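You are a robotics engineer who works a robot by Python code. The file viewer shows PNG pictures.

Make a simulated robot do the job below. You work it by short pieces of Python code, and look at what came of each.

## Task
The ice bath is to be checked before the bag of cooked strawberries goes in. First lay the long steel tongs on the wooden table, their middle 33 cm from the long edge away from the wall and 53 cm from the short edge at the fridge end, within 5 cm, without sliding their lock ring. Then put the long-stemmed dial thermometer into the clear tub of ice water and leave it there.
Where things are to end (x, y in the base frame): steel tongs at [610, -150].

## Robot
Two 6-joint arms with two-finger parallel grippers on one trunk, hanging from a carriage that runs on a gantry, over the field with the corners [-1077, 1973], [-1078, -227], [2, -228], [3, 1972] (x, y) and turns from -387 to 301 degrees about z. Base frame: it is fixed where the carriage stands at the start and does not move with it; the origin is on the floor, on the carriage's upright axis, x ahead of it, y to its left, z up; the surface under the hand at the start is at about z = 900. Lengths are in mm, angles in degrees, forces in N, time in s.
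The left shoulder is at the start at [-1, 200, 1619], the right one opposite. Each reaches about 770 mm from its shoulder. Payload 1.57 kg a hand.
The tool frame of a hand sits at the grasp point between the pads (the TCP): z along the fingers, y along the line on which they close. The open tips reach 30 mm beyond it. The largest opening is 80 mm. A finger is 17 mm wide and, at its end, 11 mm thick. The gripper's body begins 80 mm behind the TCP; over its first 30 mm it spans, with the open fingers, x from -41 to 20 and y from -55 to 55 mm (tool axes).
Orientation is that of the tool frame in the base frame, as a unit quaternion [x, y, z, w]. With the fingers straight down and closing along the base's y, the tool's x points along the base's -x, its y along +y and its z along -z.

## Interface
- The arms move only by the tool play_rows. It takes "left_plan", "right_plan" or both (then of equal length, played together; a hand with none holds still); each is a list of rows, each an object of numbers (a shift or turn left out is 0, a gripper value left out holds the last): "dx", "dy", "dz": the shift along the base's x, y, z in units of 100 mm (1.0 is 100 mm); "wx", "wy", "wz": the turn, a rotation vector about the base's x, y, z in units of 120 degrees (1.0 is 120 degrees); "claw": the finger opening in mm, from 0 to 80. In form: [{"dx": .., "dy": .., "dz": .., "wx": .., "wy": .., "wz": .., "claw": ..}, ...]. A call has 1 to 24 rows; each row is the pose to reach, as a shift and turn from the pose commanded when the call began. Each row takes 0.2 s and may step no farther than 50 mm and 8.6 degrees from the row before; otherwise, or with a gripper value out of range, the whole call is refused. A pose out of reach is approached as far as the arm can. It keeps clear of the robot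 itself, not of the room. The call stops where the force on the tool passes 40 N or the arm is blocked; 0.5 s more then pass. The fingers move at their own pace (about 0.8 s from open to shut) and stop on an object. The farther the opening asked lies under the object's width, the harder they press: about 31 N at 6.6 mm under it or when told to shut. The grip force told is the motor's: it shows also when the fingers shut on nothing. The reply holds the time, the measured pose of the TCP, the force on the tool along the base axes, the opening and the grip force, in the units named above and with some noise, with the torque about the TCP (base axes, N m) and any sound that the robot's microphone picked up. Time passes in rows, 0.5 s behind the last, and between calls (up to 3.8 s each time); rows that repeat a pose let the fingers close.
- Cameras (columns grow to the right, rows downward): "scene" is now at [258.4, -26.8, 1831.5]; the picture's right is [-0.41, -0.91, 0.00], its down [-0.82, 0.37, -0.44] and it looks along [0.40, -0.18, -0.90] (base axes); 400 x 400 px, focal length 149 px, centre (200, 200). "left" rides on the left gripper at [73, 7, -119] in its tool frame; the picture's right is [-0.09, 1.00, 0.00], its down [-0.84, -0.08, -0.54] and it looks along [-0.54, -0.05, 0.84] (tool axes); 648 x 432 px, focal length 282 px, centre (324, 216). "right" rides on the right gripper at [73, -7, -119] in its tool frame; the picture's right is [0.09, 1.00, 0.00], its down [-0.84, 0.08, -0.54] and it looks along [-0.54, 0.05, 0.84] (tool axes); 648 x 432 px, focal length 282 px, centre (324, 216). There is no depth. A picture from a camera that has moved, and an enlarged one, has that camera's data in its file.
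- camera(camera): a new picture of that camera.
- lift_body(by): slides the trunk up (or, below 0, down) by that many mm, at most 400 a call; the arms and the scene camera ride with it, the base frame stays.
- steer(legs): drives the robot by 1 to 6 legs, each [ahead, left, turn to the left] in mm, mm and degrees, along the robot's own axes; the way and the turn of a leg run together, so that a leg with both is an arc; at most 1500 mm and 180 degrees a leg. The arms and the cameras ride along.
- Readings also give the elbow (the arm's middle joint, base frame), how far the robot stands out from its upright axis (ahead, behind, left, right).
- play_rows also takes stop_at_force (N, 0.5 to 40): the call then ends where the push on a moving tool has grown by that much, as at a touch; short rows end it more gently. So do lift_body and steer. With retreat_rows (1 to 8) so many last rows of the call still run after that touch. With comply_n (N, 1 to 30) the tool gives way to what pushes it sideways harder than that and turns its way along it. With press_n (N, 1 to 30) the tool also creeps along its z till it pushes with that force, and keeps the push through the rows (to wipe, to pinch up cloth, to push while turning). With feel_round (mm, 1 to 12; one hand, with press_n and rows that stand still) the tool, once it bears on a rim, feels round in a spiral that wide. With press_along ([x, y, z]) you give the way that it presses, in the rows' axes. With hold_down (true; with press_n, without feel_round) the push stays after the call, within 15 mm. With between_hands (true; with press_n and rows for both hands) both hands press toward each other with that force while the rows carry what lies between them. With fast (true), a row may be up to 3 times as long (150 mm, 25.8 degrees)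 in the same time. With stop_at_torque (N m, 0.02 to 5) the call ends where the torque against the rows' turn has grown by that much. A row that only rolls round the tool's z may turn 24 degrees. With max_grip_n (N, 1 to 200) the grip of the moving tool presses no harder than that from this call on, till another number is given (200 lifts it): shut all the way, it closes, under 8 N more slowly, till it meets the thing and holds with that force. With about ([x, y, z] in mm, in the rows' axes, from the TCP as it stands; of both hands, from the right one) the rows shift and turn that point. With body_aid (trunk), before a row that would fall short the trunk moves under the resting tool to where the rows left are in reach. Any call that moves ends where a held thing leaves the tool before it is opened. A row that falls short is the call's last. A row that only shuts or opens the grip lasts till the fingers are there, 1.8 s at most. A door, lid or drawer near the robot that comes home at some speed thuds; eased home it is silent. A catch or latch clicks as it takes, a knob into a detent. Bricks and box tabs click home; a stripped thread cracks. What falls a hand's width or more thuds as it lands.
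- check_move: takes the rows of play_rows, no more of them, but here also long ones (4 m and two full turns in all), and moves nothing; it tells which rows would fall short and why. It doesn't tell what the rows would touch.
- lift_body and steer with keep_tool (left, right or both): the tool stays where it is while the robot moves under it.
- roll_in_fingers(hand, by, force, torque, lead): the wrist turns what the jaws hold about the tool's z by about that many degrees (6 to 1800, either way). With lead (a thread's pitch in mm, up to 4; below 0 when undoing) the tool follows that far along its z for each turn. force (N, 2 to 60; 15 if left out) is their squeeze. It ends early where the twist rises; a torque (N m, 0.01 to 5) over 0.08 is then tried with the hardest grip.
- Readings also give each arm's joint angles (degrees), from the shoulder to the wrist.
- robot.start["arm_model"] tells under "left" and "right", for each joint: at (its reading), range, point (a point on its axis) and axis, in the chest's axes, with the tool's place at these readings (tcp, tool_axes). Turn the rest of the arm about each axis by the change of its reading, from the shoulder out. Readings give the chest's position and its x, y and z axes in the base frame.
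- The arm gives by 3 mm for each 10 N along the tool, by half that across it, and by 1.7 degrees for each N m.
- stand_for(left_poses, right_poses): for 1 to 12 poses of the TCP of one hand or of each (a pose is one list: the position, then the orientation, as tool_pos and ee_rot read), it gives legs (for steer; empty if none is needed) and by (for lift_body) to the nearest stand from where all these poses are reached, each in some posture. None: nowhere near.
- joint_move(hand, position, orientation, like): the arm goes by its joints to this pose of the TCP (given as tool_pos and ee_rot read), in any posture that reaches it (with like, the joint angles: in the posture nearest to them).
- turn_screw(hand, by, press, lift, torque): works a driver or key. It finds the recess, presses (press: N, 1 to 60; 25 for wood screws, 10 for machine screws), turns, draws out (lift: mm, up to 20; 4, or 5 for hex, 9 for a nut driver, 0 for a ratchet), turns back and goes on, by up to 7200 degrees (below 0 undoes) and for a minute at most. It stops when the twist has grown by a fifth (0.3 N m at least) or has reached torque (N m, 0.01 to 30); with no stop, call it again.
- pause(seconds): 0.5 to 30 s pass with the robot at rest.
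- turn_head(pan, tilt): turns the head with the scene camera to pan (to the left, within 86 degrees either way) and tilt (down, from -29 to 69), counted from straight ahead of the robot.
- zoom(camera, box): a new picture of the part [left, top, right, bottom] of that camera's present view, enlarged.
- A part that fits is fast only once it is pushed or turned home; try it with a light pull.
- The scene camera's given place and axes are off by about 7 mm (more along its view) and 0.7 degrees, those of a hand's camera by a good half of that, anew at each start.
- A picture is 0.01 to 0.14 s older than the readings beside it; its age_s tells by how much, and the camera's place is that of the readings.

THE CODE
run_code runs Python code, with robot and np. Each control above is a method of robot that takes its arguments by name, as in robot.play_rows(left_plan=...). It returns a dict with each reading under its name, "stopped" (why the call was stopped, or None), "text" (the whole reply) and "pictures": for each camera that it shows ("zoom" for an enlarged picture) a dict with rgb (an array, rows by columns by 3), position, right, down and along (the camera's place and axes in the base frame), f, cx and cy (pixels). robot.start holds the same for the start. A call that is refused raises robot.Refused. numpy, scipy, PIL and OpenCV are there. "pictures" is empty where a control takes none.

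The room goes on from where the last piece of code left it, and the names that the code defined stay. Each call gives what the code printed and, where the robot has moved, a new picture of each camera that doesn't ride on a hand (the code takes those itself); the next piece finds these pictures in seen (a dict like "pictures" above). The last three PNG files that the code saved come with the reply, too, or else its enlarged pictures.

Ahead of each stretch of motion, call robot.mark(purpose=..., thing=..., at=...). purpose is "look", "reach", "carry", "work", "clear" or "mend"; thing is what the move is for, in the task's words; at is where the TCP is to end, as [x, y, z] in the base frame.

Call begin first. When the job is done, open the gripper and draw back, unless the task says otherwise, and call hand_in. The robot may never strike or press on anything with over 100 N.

Request:
begin()

```text
The code runs in /workdir/runs/start0.
clock: 0.0
left_tool_pos: [321.1, 199.1, 999.8]
left_ee_rot: [0.0, 0.969, 0.0, 0.247]
left_force: [-0.6, 0.0, 1.1]
left_moment: [-0.02, 0.02, 0.02]
left_opening: 80.1
left_grasp_force: 0.0
left_joint angles: [0.0, -5.0, 0.0, 73.7, -0.1, -40.1, 0.1]
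left_elbow: [6.4, 202.4, 1311.4]
right_tool_pos: [370.9, -215.5, 1000.1]
right_ee_rot: [0.0, 1.0, 0.0, 0.0]
right_force: [0.1, -0.1, 0.0]
right_moment: [0.03, -0.01, 0.0]
right_opening: 80.3
right_grasp_force: 0.1
right_joint angles: [2.4, 36.9, 0.0, 14.9, 0.0, -51.8, -2.4]
right_elbow: [206.5, -210.3, 1394.7]
trunk travel left (down, up): [-618.0, 18.0]
robot x, y, heading: [2.1, 1.0, 0.1]
stands out: [413.0, 94.0, 263.0, 270.0]
chest position: [-1.1, -0.1, 1619.1]
chest axes: [[1.0, 0.0, 0.0], [0.0, 1.0, 0.0], [0.0, 0.0, 1.0]]
head pan, tilt: [-24.2, 64.0]
at 0 s; pictures: scene
```

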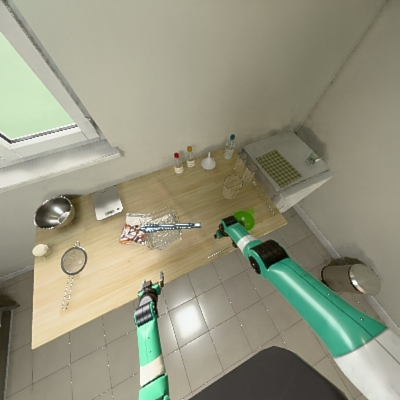

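```python
from PIL import Image
import json
print(robot.start.keys())
s=robot.start
for k,v in s.items():
    if k not in('pictures','text'): print(k,v)
p=s['pictures']['scene']
print({k:v for k,v in p.items() if k!='rgb'})
z1=robot.zoom(camera='scene',box=[110,180,220,290])
z2=robot.zoom(camera='scene',box=[180,130,340,290])
z3=robot.zoom(camera='scene',box=[20,180,190,350])
print({k:v for k,v in z1['pictures']['zoom'].items() if k!='rgb'}, z1['pictures']['zoom']['rgb'].shape)
```

```text
dict_keys(['stopped', 'text', 'clock', 'left_tool_pos', 'left_ee_rot', 'left_force', 'left_moment', 'left_opening', 'left_grasp_force', 'left_joint angles', 'left_elbow', 'right_tool_pos', 'right_ee_rot', 'right_force', 'right_moment', 'right_opening', 'right_grasp_force', 'right_joint angles', 'right_elbow', 'trunk travel left (down, up)', 'robot x, y, heading', 'stands out', 'chest position', 'chest axes', 'head pan, tilt', 'pictures', 'arm_model'])
stopped None
clock 0.0
left_tool_pos [321.1, 199.1, 999.8]
left_ee_rot [0.0, 0.969, 0.0, 0.247]
left_force [-0.6, 0.0, 1.1]
left_moment [-0.02, 0.02, 0.02]
left_opening 80.1
left_grasp_force 0.0
left_joint angles [0.0, -5.0, 0.0, 73.7, -0.1, -40.1, 0.1]
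left_elbow [6.4, 202.4, 1311.4]
right_tool_pos [370.9, -215.5, 1000.1]
right_ee_rot [0.0, 1.0, 0.0, 0.0]
right_force [0.1, -0.1, 0.0]
right_moment [0.03, -0.01, 0.0]
right_opening 80.3
right_grasp_force 0.1
right_joint angles [2.4, 36.9, 0.0, 14.9, 0.0, -51.8, -2.4]
right_elbow [206.5, -210.3, 1394.7]
trunk travel left (down, up) [-618.0, 18.0]
robot x, y, heading [2.1, 1.0, 0.1]
stands out [413.0, 94.0, 263.0, 270.0]
chest position [-1.1, -0.1, 1619.1]
chest axes [[1.0, 0.0, 0.0], [0.0, 1.0, 0.0], [0.0, 0.0, 1.0]]
head pan, tilt [-24.2, 64.0]
arm_model {'left': {'at': [-0.01, -4.98, 0.0, 73.72, -0.06, -40.08, 0.07], 'range': [[-107.0, 107.0], [-66.0, 124.0], [0.0, 0.0], [2.0, 147.0], [-164.0, 164.0], [-55.0, 115.0], [-172.0, 172.0]], 'point': [[0.0, 199.6, 95.2], [0.0, 199.6, 0.0], [-7.9, 199.6, -90.5], [7.0, 199.6, -304.6], [65.0, 199.6, -363.1], [214.0, 199.5, -421.0], [247.6, 199.6, -482.4]], 'axis': [[0.0, 0.0, 1.0], [-0.0003, -1.0, 0.0], [0.0, 0.0, 0.0], [-0.0003, -1.0, 0.0], [-0.932, 0.0002, 0.3625], [-0.0007, -1.0, -0.001], [-0.4797, -0.0006, 0.8774]], 'slides': [False, False, False, False, False, False, False], 'tcp': [321.9, 199.6, -618.4], 'tool_axes': [[-0.8774, -0.0001, -0.4797], [-0.0004, 1.0, 0.0005], [0.4797, 0.0006, -0.8774]]}, 'right': {'at': [2.4, 36.89, 0.0, 14.93, 0.0, -51.81, -2.41], 'range': [[-107.0, 107.0], [-66.0, 124.0], [0.0, 0.0], [2.0, 147.0], [-164.0, 164.0], [-55.0, 115.0], [-172.0, 172.0]], 'point': [[0.0, -199.6, 95.2], [0.0, -199.6, 0.0], [54.5, -201.9, -72.7], [208.4, -208.3, -222.2], [246.8, -209.9, -295.0], [372.3, -215.2, -393.8], [372.4, -215.2, -463.8]], 'axis': [[0.0, 0.0, -1.0], [-0.0419, -0.9991, 0.0], [0.0, 0.0, 0.0], [-0.0419, -0.9991, 0.0], [0.7853, -0.033, -0.6182], [-0.0419, -0.9991, 0.0], [0.0001, 0.0, -1.0]], 'slides': [False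, False, False, False, False, False, False], 'tcp': [372.4, -215.2, -618.8], 'tool_axes': [[-1.0, -0.0001, -0.0001], [-0.0001, 1.0, 0.0], [0.0001, 0.0, -1.0]]}}
{'position': array([ 258.4,  -26.8, 1831.5]), 'right': array([-0.4098, -0.9122,  0.    ]), 'down': array([-0.82  ,  0.3684, -0.4379]), 'along': array([ 0.3995, -0.1795, -0.899 ]), 'f': 148.7, 'cx': 200.0, 'cy': 200.0, 'age_s': 0.049}
{'position': array([ 258.4,  -26.8, 1831.5]), 'right': array([-0.4098, -0.9122,  0.    ]), 'down': array([-0.82  ,  0.3684, -0.4379]), 'along': array([ 0.3995, -0.1795, -0.899 ]), 'f': 540.9, 'cx': 327.3, 'cy': 72.7, 'age_s': 0.049} (400, 400, 3)
at 0 s; pictures: 002_zoom.png, 003_zoom.png, 004_zoom.png
```

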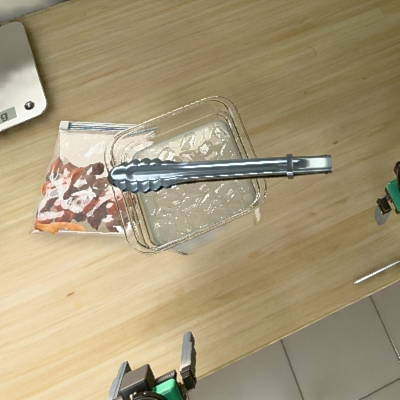

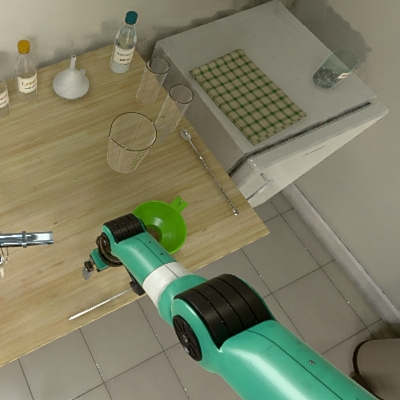

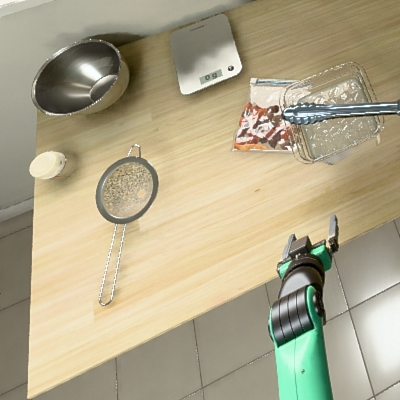

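```python
def save(p,name,scale=1):
    im=Image.fromarray(np.asarray(p['rgb']).astype(np.uint8))
    if scale!=1: im=im.resize((int(im.width*scale),int(im.height*scale)),Image.LANCZOS)
    im.save(name)
L0=robot.camera(camera='left')['pictures']['left']
R0=robot.camera(camera='right')['pictures']['right']
S0=robot.camera(camera='scene')['pictures']['scene']
save(L0,'L0.png',2);save(R0,'R0.png',2);save(S0,'S0.png',3)
for p in (L0,R0): print({k:v for k,v in p.items() if k!='rgb'})
```

```text
{'position': array([ 199.4,  205.1, 1069.5]), 'right': array([0.0808, 0.9958, 0.0447]), 'down': array([ 0.4746, -0.0777,  0.8768]), 'along': array([ 0.8764, -0.0496, -0.4789]), 'f': 282.5, 'cx': 324.0, 'cy': 216.0, 'age_s': 0.019}
{'position': array([ 298.3, -221.2, 1118. ]), 'right': array([-0.0922,  0.9957, -0.0014]), 'down': array([0.8364, 0.0782, 0.5425]), 'along': array([ 0.5403,  0.0488, -0.84  ]), 'f': 282.5, 'cx': 324.0, 'cy': 216.0, 'age_s': 0.02}
at 0 s; pictures: L0.png, R0.png, S0.png
```

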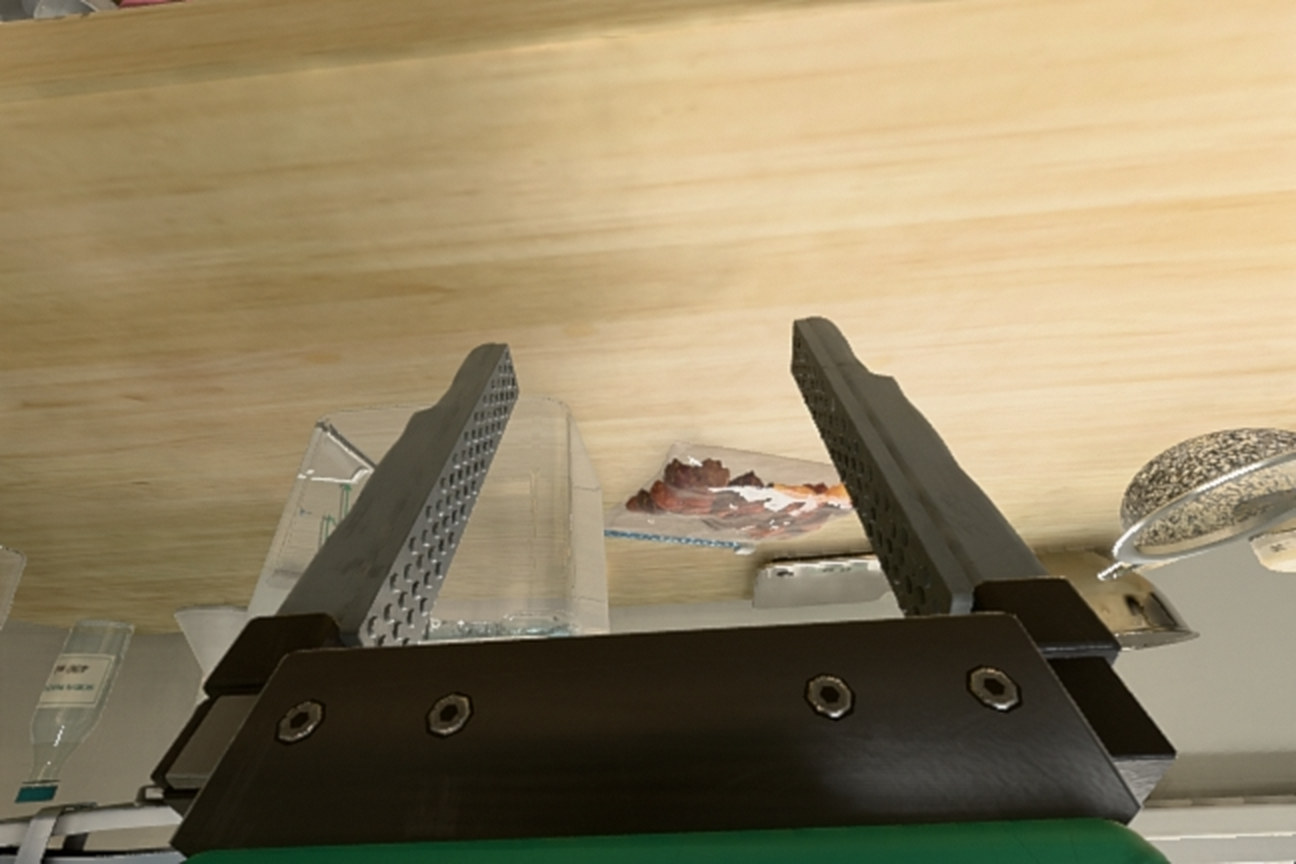

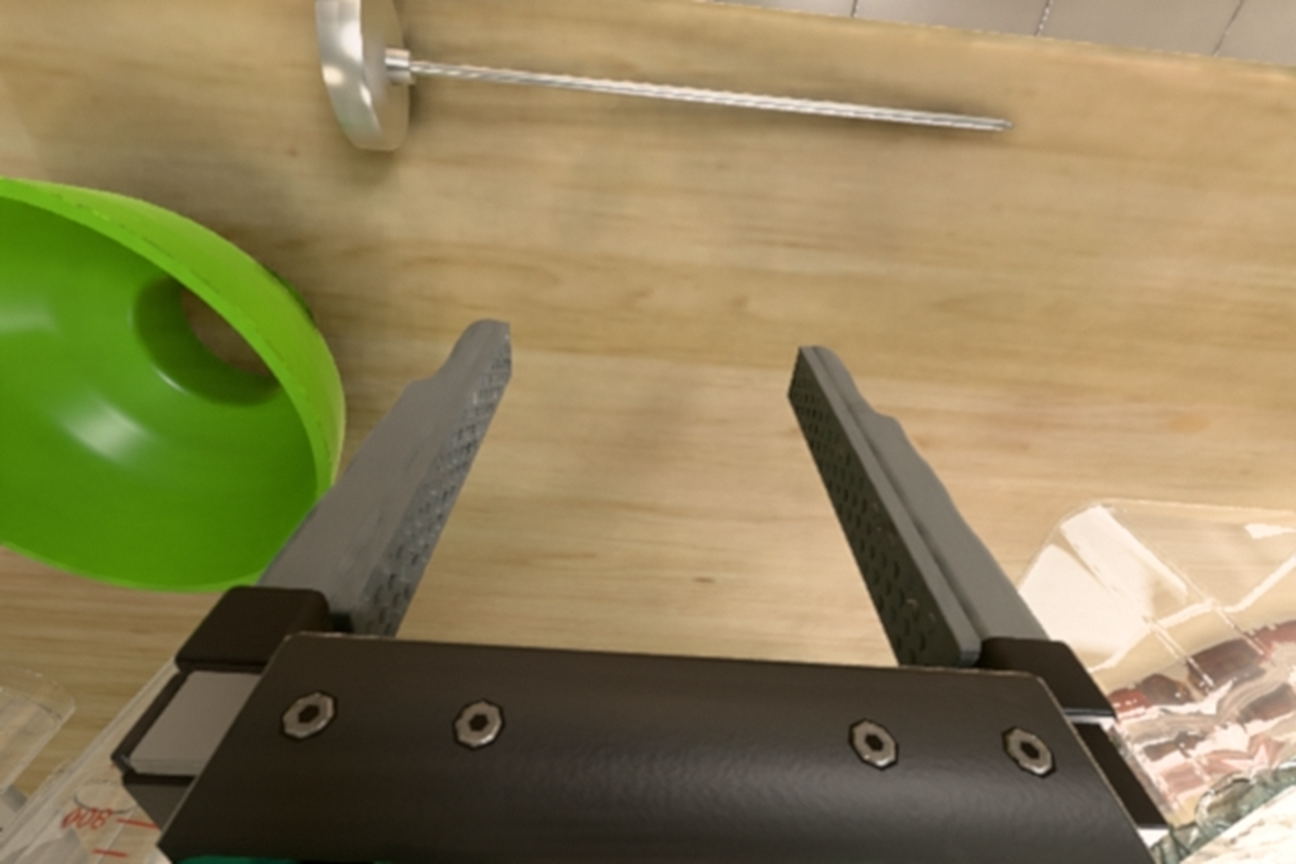

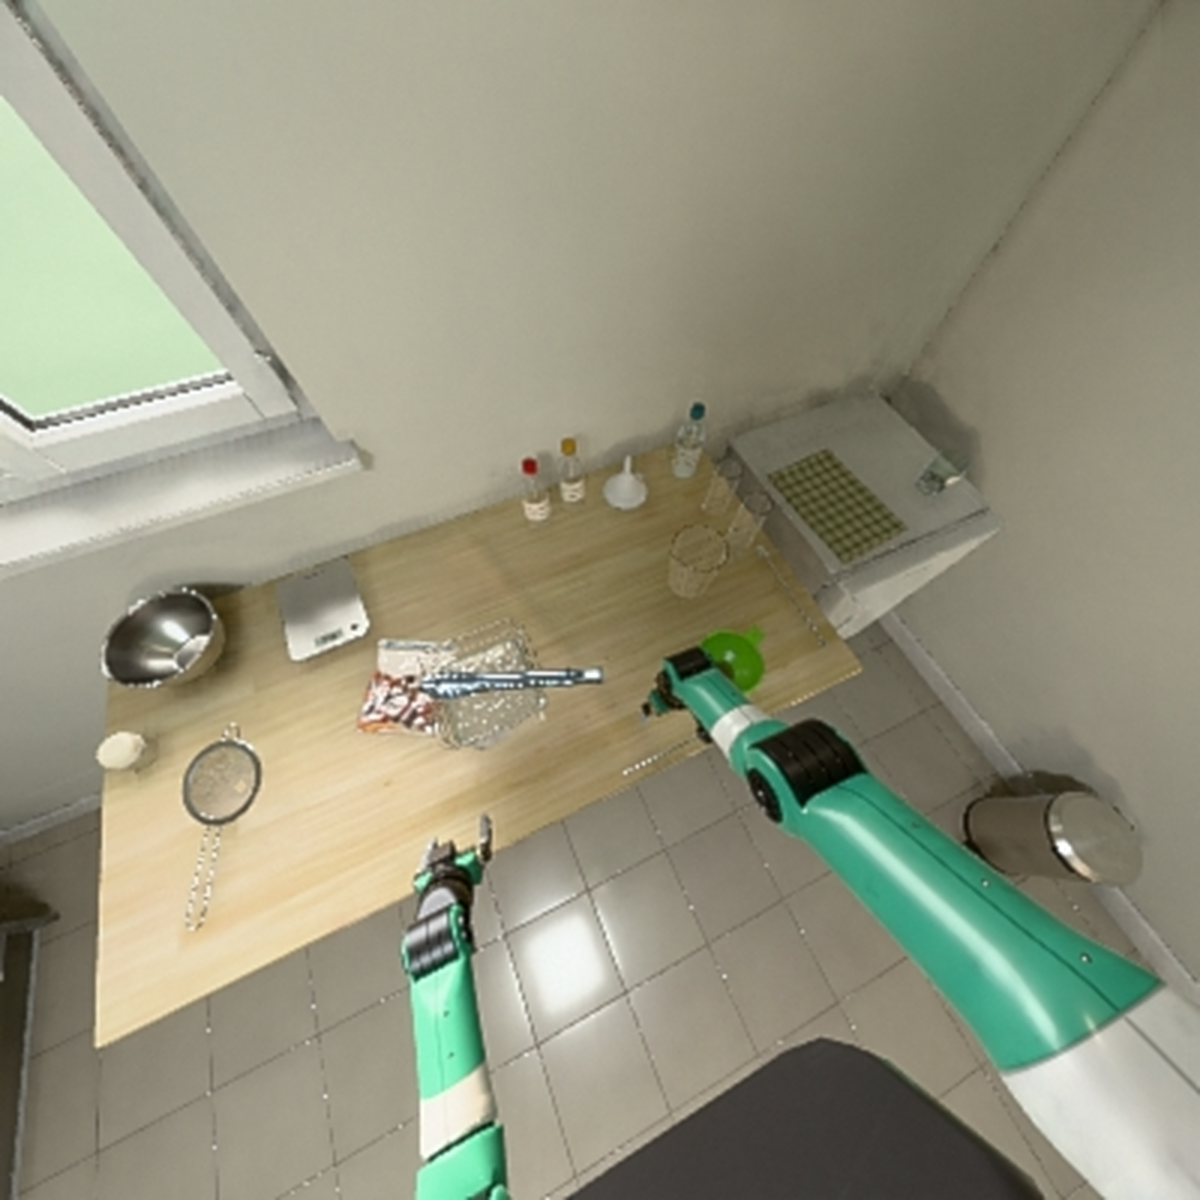

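```python
def ray(p,u,v):
    d=np.array(p['along'])+np.array(p['right'])*(u-p['cx'])/p['f']+np.array(p['down'])*(v-p['cy'])/p['f']
    return np.array(p['position'],float),d/np.linalg.norm(d)
def onz(p,u,v,z):
    o,d=ray(p,u,v); return o+d*(z-o[2])/d[2]
def proj(p,X):
    q=np.array(X,float)-np.array(p['position']); zz=q@np.array(p['along'])
    return np.array([p['cx']+p['f']*(q@np.array(p['right']))/zz,p['cy']+p['f']*(q@np.array(p['down']))/zz])
def tri(*obs):
    A=np.zeros((3,3));b=np.zeros(3);rs=[]
    for p,u,v in obs:
        o,d=ray(p,u,v);M=np.eye(3)-np.outer(d,d);A+=M;b+=M@o;rs.append((o,M))
    X=np.linalg.solve(A,b)
    return X.round(1),[round(float(np.linalg.norm(M@(X-o))),1) for o,M in rs]
np.set_printoptions(suppress=True,precision=2)
for n,(u,v) in dict(frontR=(862,668),frontL=(96,1048),backR=(702,440),backL=(110,630),stemtip=(624,773)).items():
    print(n,onz(S0,u/3,v/3,900))
print('tip',tri((S0,624/3,773/3),(R0,1014/2,125/2)))
print(onz(R0,507,62.5,902),onz(R0,720/2,2/2,900),onz(R0,1290/2,66/2,900))
Z1=robot.zoom(camera='scene',box=[132,195,206,269])['pictures']['zoom']
Z2=robot.zoom(camera='scene',box=[165,205,205,245])['pictures']['zoom']
Z3=robot.zoom(camera='scene',box=[135,202,185,252])['pictures']['zoom']
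save(Z1,'Z1.png',3);save(Z2,'Z2.png',3);save(Z3,'Z3.png',3)
```

```text
frontR [ 291.03 -662.52  900.  ]
frontL [285.53 822.81 900.  ]
backR [1011.57 -679.91  900.  ]
backL [1055.49  823.23  900.  ]
stemtip [ 310.21 -101.5   900.  ]
tip (array([ 306.4, -100.9,  908.8]), [3.3, 3.3])
[303.27 -97.32 902.  ] [ 279.51 -200.99  900.  ] [278.88 -14.8  900.  ]
at 0 s; pictures: Z1.png, Z2.png, Z3.png
```

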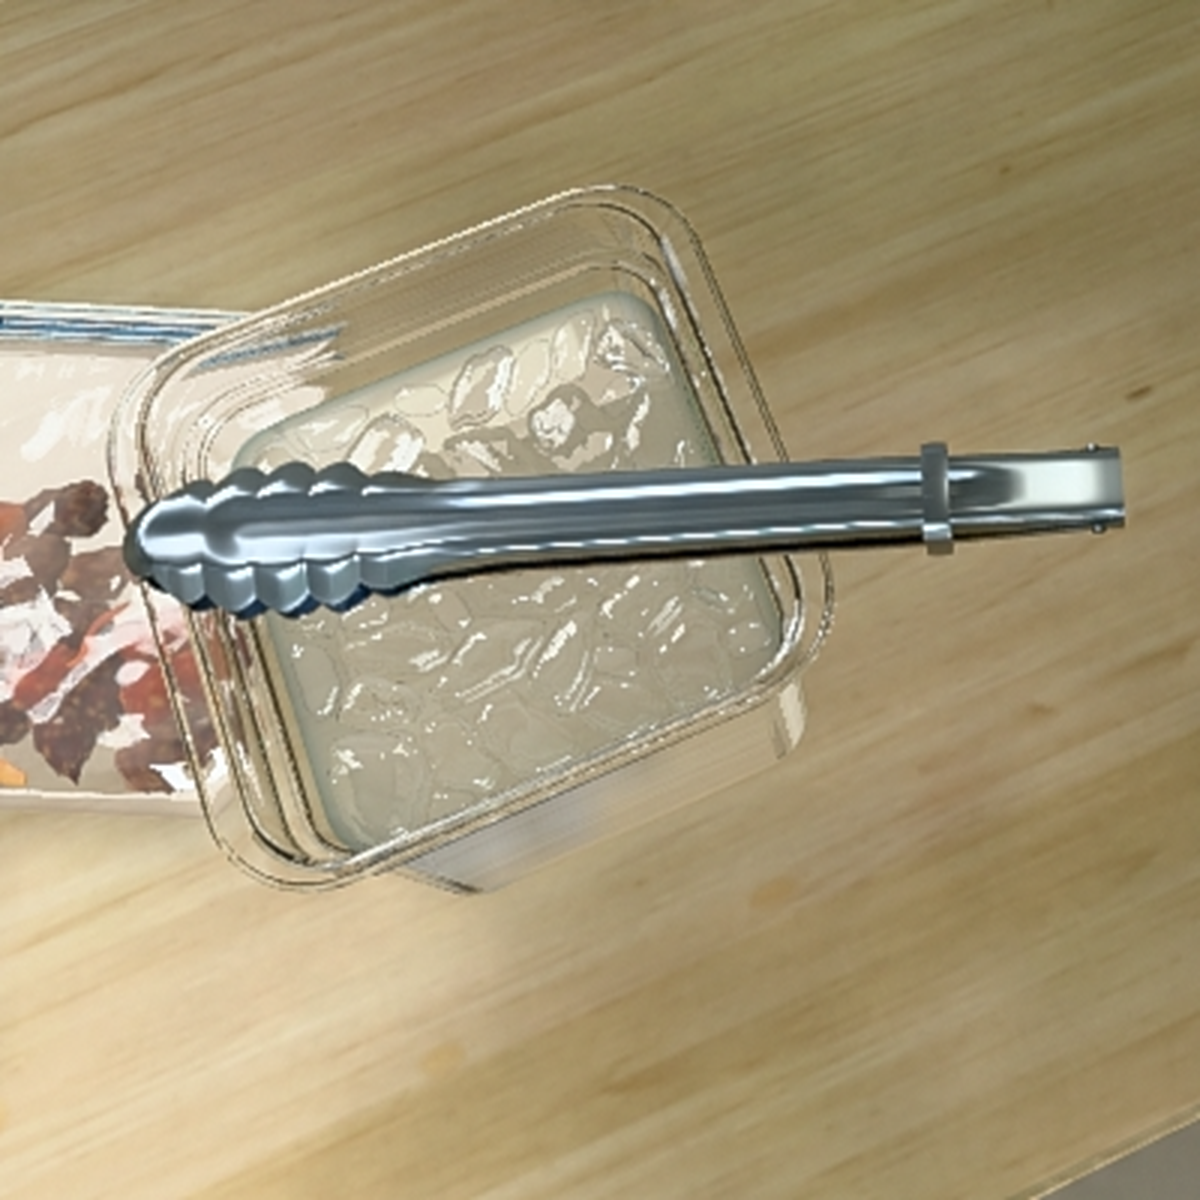

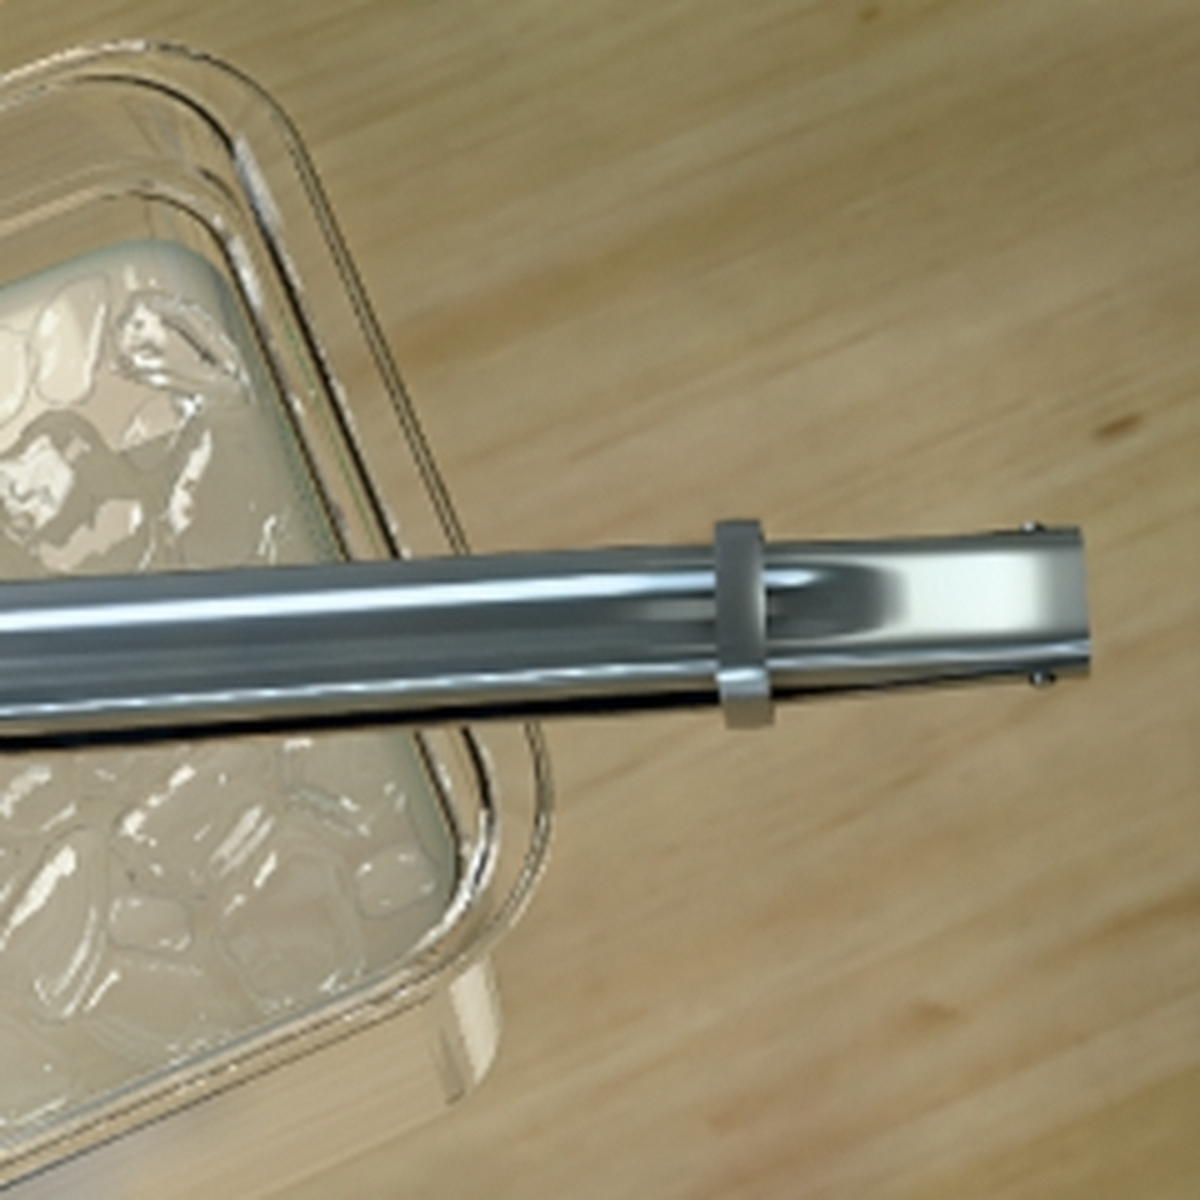

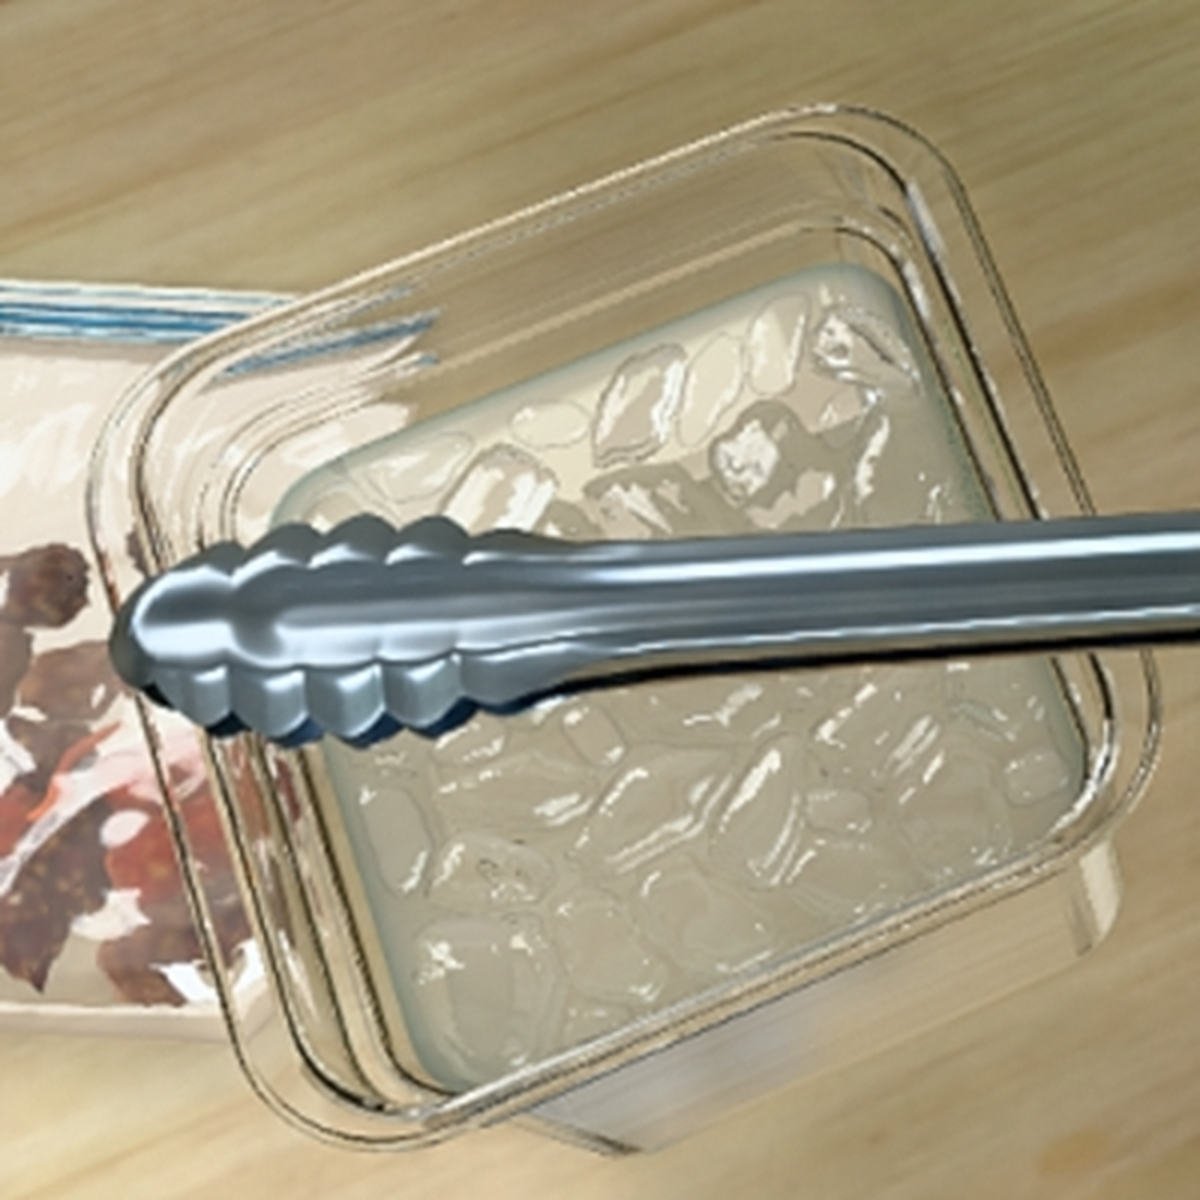

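```python
LZ=robot.zoom(camera='left',box=[0,360,108,432])['pictures']['zoom']
LZ2=robot.zoom(camera='left',box=[100,180,325,330])['pictures']['zoom']
RZ=robot.zoom(camera='right',box=[130,0,265,90])['pictures']['zoom']
save(LZ,'LZ.png',2);save(LZ2,'LZ2.png',2);save(RZ,'RZ.png',2)
print(LZ['rgb'].shape)
```

```text
(432, 648, 3)
at 0 s; pictures: LZ.png, LZ2.png, RZ.png
```

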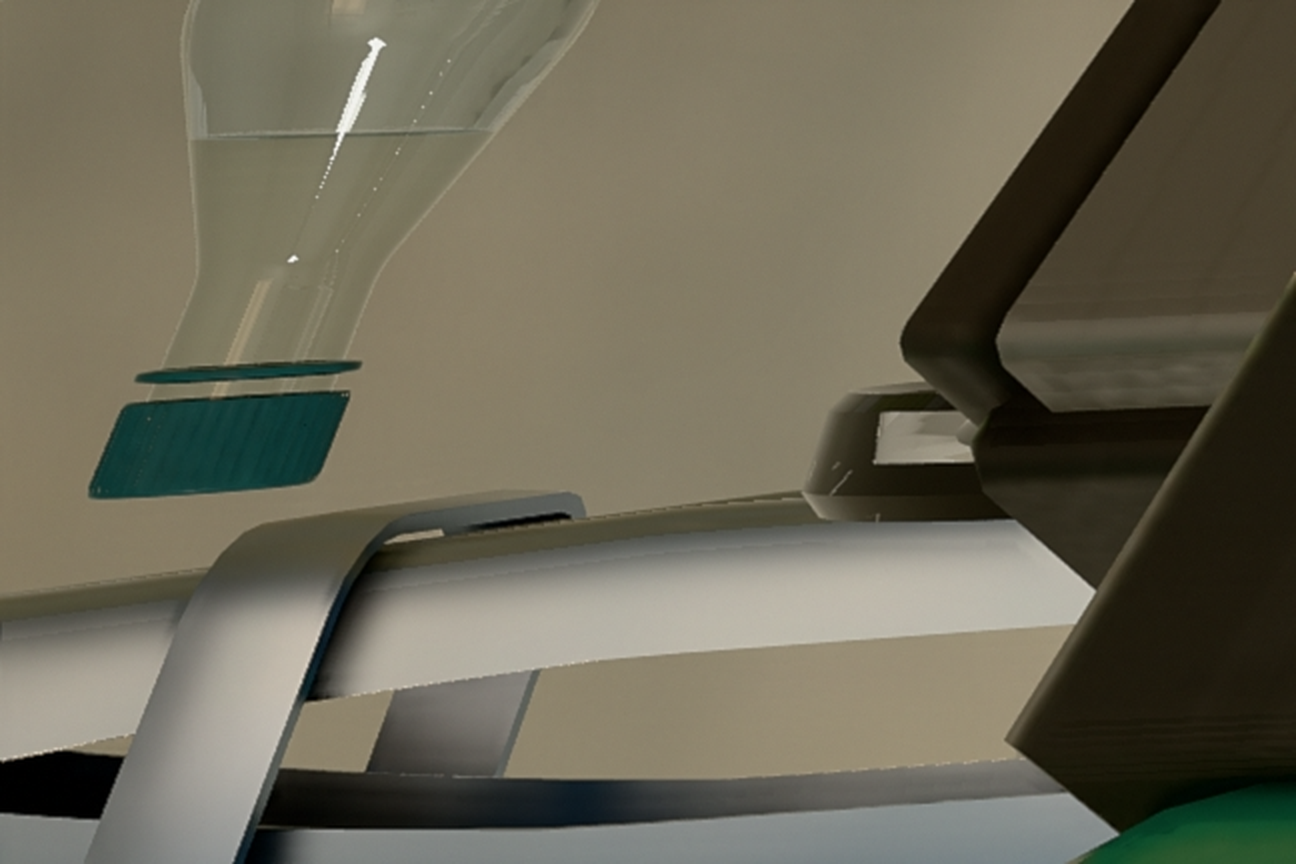

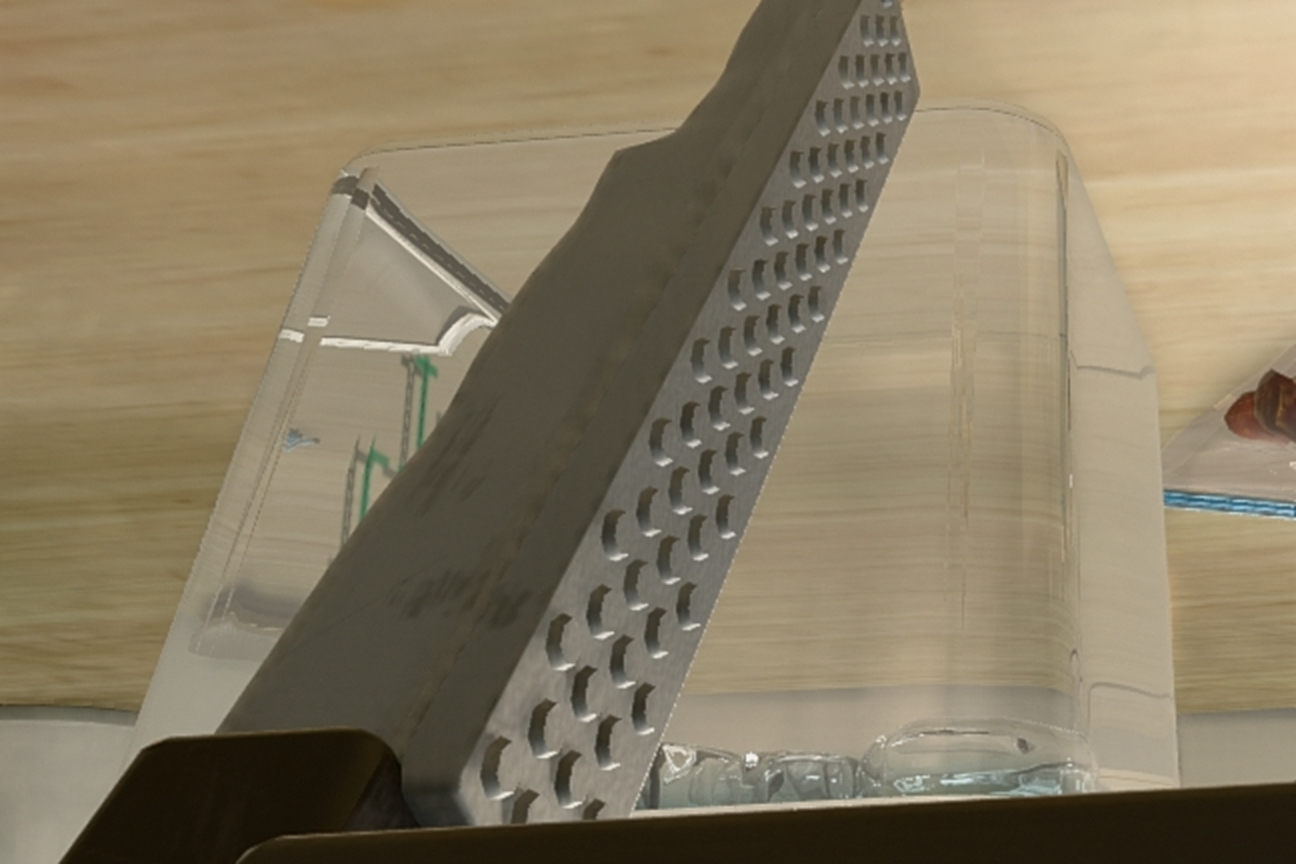

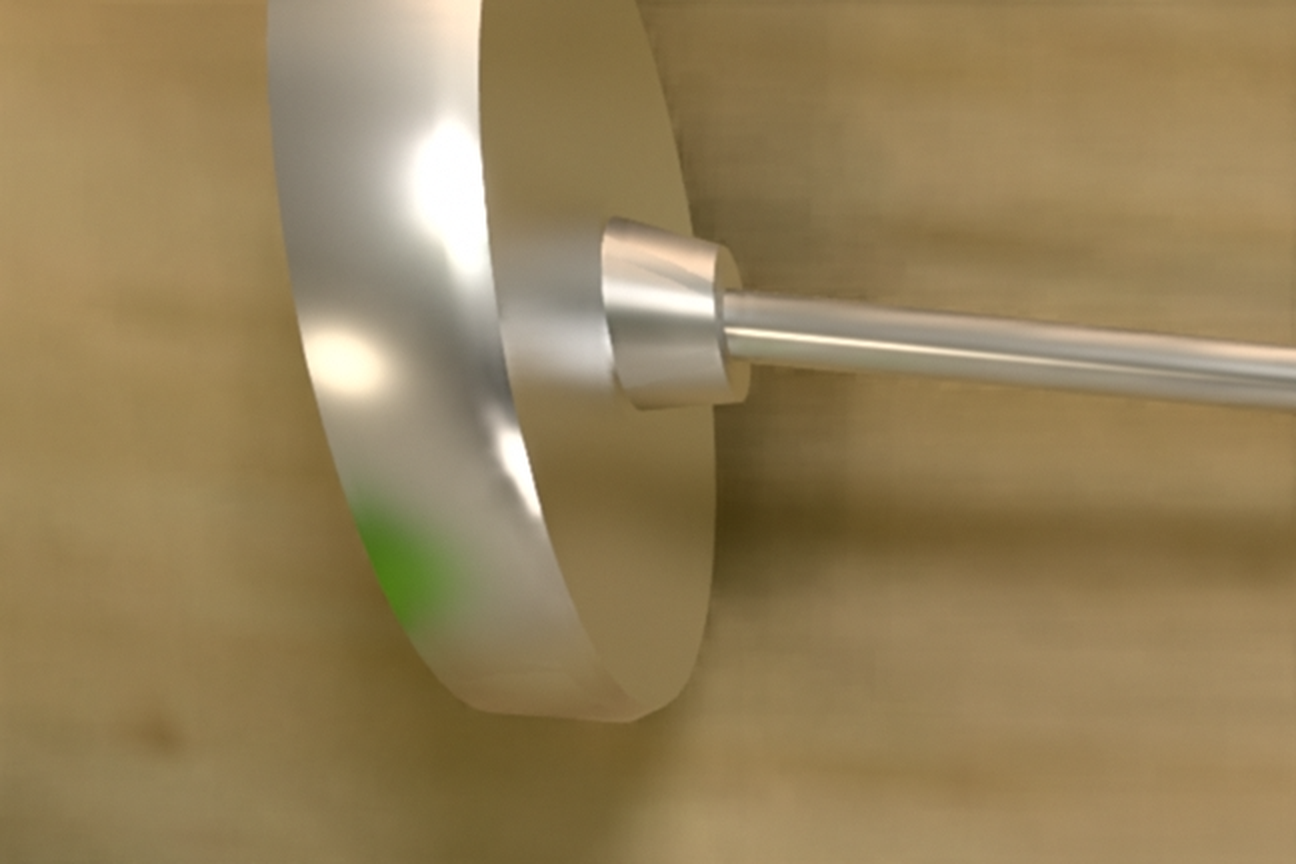

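```python
print('ring near lower',tri((LZ,300/2,545/2),(Z2,748/3,725/3)))
X,_=tri((LZ,300/2,545/2),(Z2,748/3,725/3))
zr=X[2]
for z in (zr+12,):
  for n,(u,v) in dict(tip=(122,550),hinge=(1123,485),ring=(935,495),midA=(650,468),midB=(650,565)).items():
    print(n,onz(Z1,u/3,v/3,z))
for n,(u,v) in dict(backL=(125,365),backR=(660,195),frontR=(815,660),frontL=(250,878),back=(400,258),right=(745,365),front=(550,800),left=(175,740)).items():
    print(n,onz(Z1,u/3,v/3,zr-3))
print('bottom',onz(LZ2,400/2,148/2,900),onz(LZ2,980/2,105/2,900),onz(LZ2,1068/2,150/2,900),onz(LZ2,1152/2,365/2,900),onz(LZ2,340/2,175/2,900))
print('bottom scene',onz(Z1,470/3,893/3,900),onz(Z1,790/3,755/3,900))
print('bottom R',onz(R0,1100/2,502/2,900),onz(R0,1290/2,512/2,900))
for z in (920,925,930):
    print(z,'hub',onz(RZ,730/2,325/2,z),'dial back',onz(RZ,625/2,315/2,z),'dial edge',onz(RZ,630/2,722/2,z),onz(RZ,475/2,710/2,z))
```

```text
ring near lower (array([ 459.1,  -62.7, 1084.2]), [2.0, 2.0])
tip [ 562.26  169.75 1096.2 ]
hinge [ 454.05 -121.65 1096.2 ]
ring [ 475.23  -66.66 1096.2 ]
midA [ 520.02   11.78 1096.2 ]
midB [ 490.78   22.13 1096.2 ]
backL [ 628.65  157.64 1081.2 ]
backR [ 614.07  -22.41 1081.2 ]
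frontR [ 446.37  -13.52 1081.2 ]
frontL [ 454.97  163.53 1081.2 ]
back [ 628.04   64.52 1081.2 ]
right [ 545.51  -27.44 1081.2 ]
front [ 439.85   74.78 1081.2 ]
left [ 503.75  173.58 1081.2 ]
bottom [457.39  17.79 900.  ] [459.03 131.83 900.  ] [478.2  145.03 900.  ] [589.53 144.71 900.  ] [465.35   0.84 900.  ]
bottom scene [464.   136.85 900.  ] [462.24  11.27 900.  ]
bottom R [458.91  19.66 900.  ] [456.21 118.37 900.  ]
920 hub [ 304.87 -290.7   920.  ] dial back [ 304.94 -297.04  920.  ] dial edge [ 327.79 -300.19  920.  ] [ 328.01 -310.22  920.  ]
925 hub [ 304.7  -288.95  925.  ] dial back [ 304.77 -295.13  925.  ] dial edge [ 327.05 -298.19  925.  ] [ 327.26 -307.97  925.  ]
930 hub [ 304.54 -287.19  930.  ] dial back [ 304.6  -293.21  930.  ] dial edge [ 326.3 -296.2  930. ] [ 326.51 -305.72  930.  ]
at 0 s; pictures: none, as the robot has not moved
```

```python
from scipy.spatial.transform import Rotation as Rot, Slerp
from scipy.optimize import least_squares
AM=robot.start['arm_model']
def fk(h,q,pts=False):
    m=AM[h];R=np.eye(3);t=np.zeros(3);P=[]
    for i in range(7):
        a=np.array(m['axis'][i],float);p=np.array(m['point'][i],float)
        P.append(R@p+t)
        if np.linalg.norm(a)<.5: continue
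        Ri=Rot.from_rotvec(a/np.linalg.norm(a)*np.radians(q[i]-m['at'][i])).as_matrix()
        t=t+R@(p-Ri@p);R=R@Ri
    out=(R@np.array(m['tcp'])+t,R@np.array(m['tool_axes']).T)
    return out+(P,) if pts else out
idx=[0,1,3,4,5,6]
def ik(h,pos,R,chest,q0):
    m=AM[h];lo=np.array([m['range'][i][0] for i in idx]);hi=np.array([m['range'][i][1] for i in idx])
    lo[2]=8
    def f(x):
        q=np.zeros(7);q[idx]=x;p,Rr=fk(h,q)
        return np.r_[p+chest-pos,200*Rot.from_matrix(Rr@R.T).as_rotvec()]
    r=least_squares(f,np.clip(np.array(q0,float)[idx],lo+.1,hi-.1),bounds=(lo,hi))
    q=np.zeros(7);q[idx]=r.x
    return q,np.linalg.norm(r.fun)
Rd=np.diag([-1.,1,-1])
def ori(yaw,tilt,roll=0):
    # fingers lean by tilt toward azimuth yaw; camera on the trailing side
    return Rot.from_euler('z',yaw,degrees=True).as_matrix()@Rot.from_euler('x',roll,degrees=True).as_matrix()@Rot.from_euler('y',-tilt,degrees=True).as_matrix()@Rd
q0=robot.start['right_joint angles']
print(fk('right',q0))
for tilt in (20,30,35,40):
  for cz in (1619,1580,1560,1540,1500):
    q,e=ik('right',np.array([505,15,1112.]),ori(69.6,tilt),np.array([-1,0,cz]),q0);print('pick',tilt,cz,q.round(0),round(e,1))
for tilt in (30,35,40):
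 for yaw in (0,20,35):
  for cz in (1380,1340,1300,1260):
    q,e=ik('right',np.array([600,-152,930.]),ori(yaw,tilt),np.array([-1,0,cz]),q0);print('place',tilt,yaw,cz,q.round(0),round(e,1))
a=robot.zoom(camera='scene',box=[205,200,270,265])['pictures']['zoom'];save(a,'a.png',2)
b=robot.zoom(camera='scene',box=[120,262,185,327])['pictures']['zoom'];save(b,'b.png',2)
```

```text
(array([ 372.34, -215.2 , -618.82]), array([[-1.,  0., -0.],
       [ 0.,  1.,  0.],
       [ 0.,  0., -1.]]))
pick 20 1619 [-17.  52.   0.  14.  19. -50. -62.] 30.0
pick 20 1580 [-17.  57.   0.  12.  19. -55. -61.] 15.0
pick 20 1560 [-17.  60.   0.   8.  19. -55. -61.] 9.6
pick 20 1540 [-17.  62.   0.   8.  19. -55. -61.] 15.7
pick 20 1500 [-17.  64.   0.   8.  18. -55. -60.] 39.1
pick 30 1619 [-14.  50.   0.  14.  32. -47. -73.] 23.7
pick 30 1580 [-13.  54.   0.  14.  31. -53. -71.] 7.3
pick 30 1560 [-13.  57.   0.  11.  31. -55. -71.] 0.0
pick 30 1540 [-13.  60.   0.   8.  31. -55. -71.] 8.0
pick 30 1500 [-14.  63.   0.   8.  30. -55. -69.] 32.6
pick 35 1619 [-12.  48.   0.  14.  39. -46. -79.] 22.6
pick 35 1580 [-12.  52.   0.  14.  37. -52. -77.] 5.5
pick 35 1560 [-11.  57.   0.   8.  38. -52. -79.] 1.6
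pick 35 1540 [-11.  59.   0.   8.  37. -55. -77.] 8.8
pick 35 1500 [-12.  62.   0.   8.  37. -55. -75.] 31.3
pick 40 1619 [-11.  47.   0.  14.  46. -45. -86.] 22.8
pick 40 1580 [-10.  51.   0.  14.  45. -51. -84.] 5.1
pick 40 1560 [-10.  52.   0.  16.  43. -55. -81.] 2.9
pick 40 1540 [ -9.  58.   0.   8.  45. -55. -84.] 9.9
pick 40 1500 [-10.  61.   0.   8.  43. -55. -81.] 30.5
place 30 0 1380 [ -6.  56.   0.  14.  -4. -39.   8.] 9.4
place 30 0 1340 [ -6.  52.   0.  32.  -3. -55.   7.] 0.0
place 30 0 1300 [ -6.  62.   0.  20.  -4. -55.   7.] 16.4
place 30 0 1260 [ -6.  72.   0.   8.  -4. -55.   7.] 24.8
place 30 20 1380 [ -1.  56.   0.  14.  14. -41. -27.] 12.7
place 30 20 1340 [ -1.  56.   0.  25.  12. -52. -24.] 0.0
place 30 20 1300 [ -1.  64.   0.  17.  12. -55. -24.] 13.1
place 30 20 1260 [ -1.  72.   0.   8.  12. -55. -24.] 21.7
place 30 35 1380 [  1.  56.   0.  14.  23. -44. -48.] 22.2
place 30 35 1340 [  2.  60.   0.  14.  22. -51. -47.] 8.3
place 30 35 1300 [  2.  68.   0.   8.  22. -53. -47.] 2.3
place 30 35 1260 [  2.  71.   0.   8.  21. -55. -45.] 18.4
place 35 0 1380 [ -6.  54.   0.  14.  -6. -34.  10.] 1.3
place 35 0 1340 [ -6.  46.   0.  43.  -4. -54.   7.] 0.0
place 35 0 1300 [ -6.  50.   0.  40.  -4. -55.   7.] 21.4
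place 35 0 1260 [ -6.  72.   0.   8.  -5. -51.   8.] 36.0
place 35 20 1380 [ -1.  54.   0.  14.  18. -36. -31.] 5.4
place 35 20 1340 [ -0.  48.   0.  39.  14. -54. -24.] 0.0
place 35 20 1300 [ -0.  55.   0.  31.  14. -55. -25.] 19.9
place 35 20 1260 [  0.  71.   0.   8.  16. -53. -28.] 31.4
place 35 35 1380 [  2.  55.   0.  14.  30. -42. -54.] 17.0
place 35 35 1340 [  3.  59.   0.  14.  28. -48. -52.] 2.2
place 35 35 1300 [  3.  63.   0.  16.  27. -55. -50.] 9.8
place 35 35 1260 [  3.  70.   0.   8.  27. -55. -50.] 19.5
place 40 0 1380 [ -6.  45.   0.  31.  -6. -37.  10.] 0.0
place 40 0 1340 [ -6.  41.   0.  50.  -5. -51.   8.] 0.0
place 40 0 1300 [ -6.  41.   0.  56.  -5. -55.   7.] 14.3
place 40 0 1260 [ -6.  41.   0.  61.  -5. -55.   7.] 35.9
place 40 20 1380 [  0.  51.   0.  20.  23. -34. -35.] 0.0
place 40 20 1340 [  0.  43.   0.  46.  16. -52. -26.] 0.0
place 40 20 1300 [  0.  43.   0.  51.  16. -55. -24.] 16.2
place 40 20 1260 [  0.  44.   0.  55.  16. -55. -23.] 38.1
place 40 35 1380 [  4.  53.   0.  14.  37. -39. -61.] 13.2
place 40 35 1340 [  4.  52.   0.  27.  32. -51. -53.] 0.0
place 40 35 1300 [  5.  57.   0.  25.  31. -55. -52.] 14.2
place 40 35 1260 [  5.  70.   0.   8.  33. -55. -56.] 25.0
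at 0 s; pictures: a.png, b.png
```

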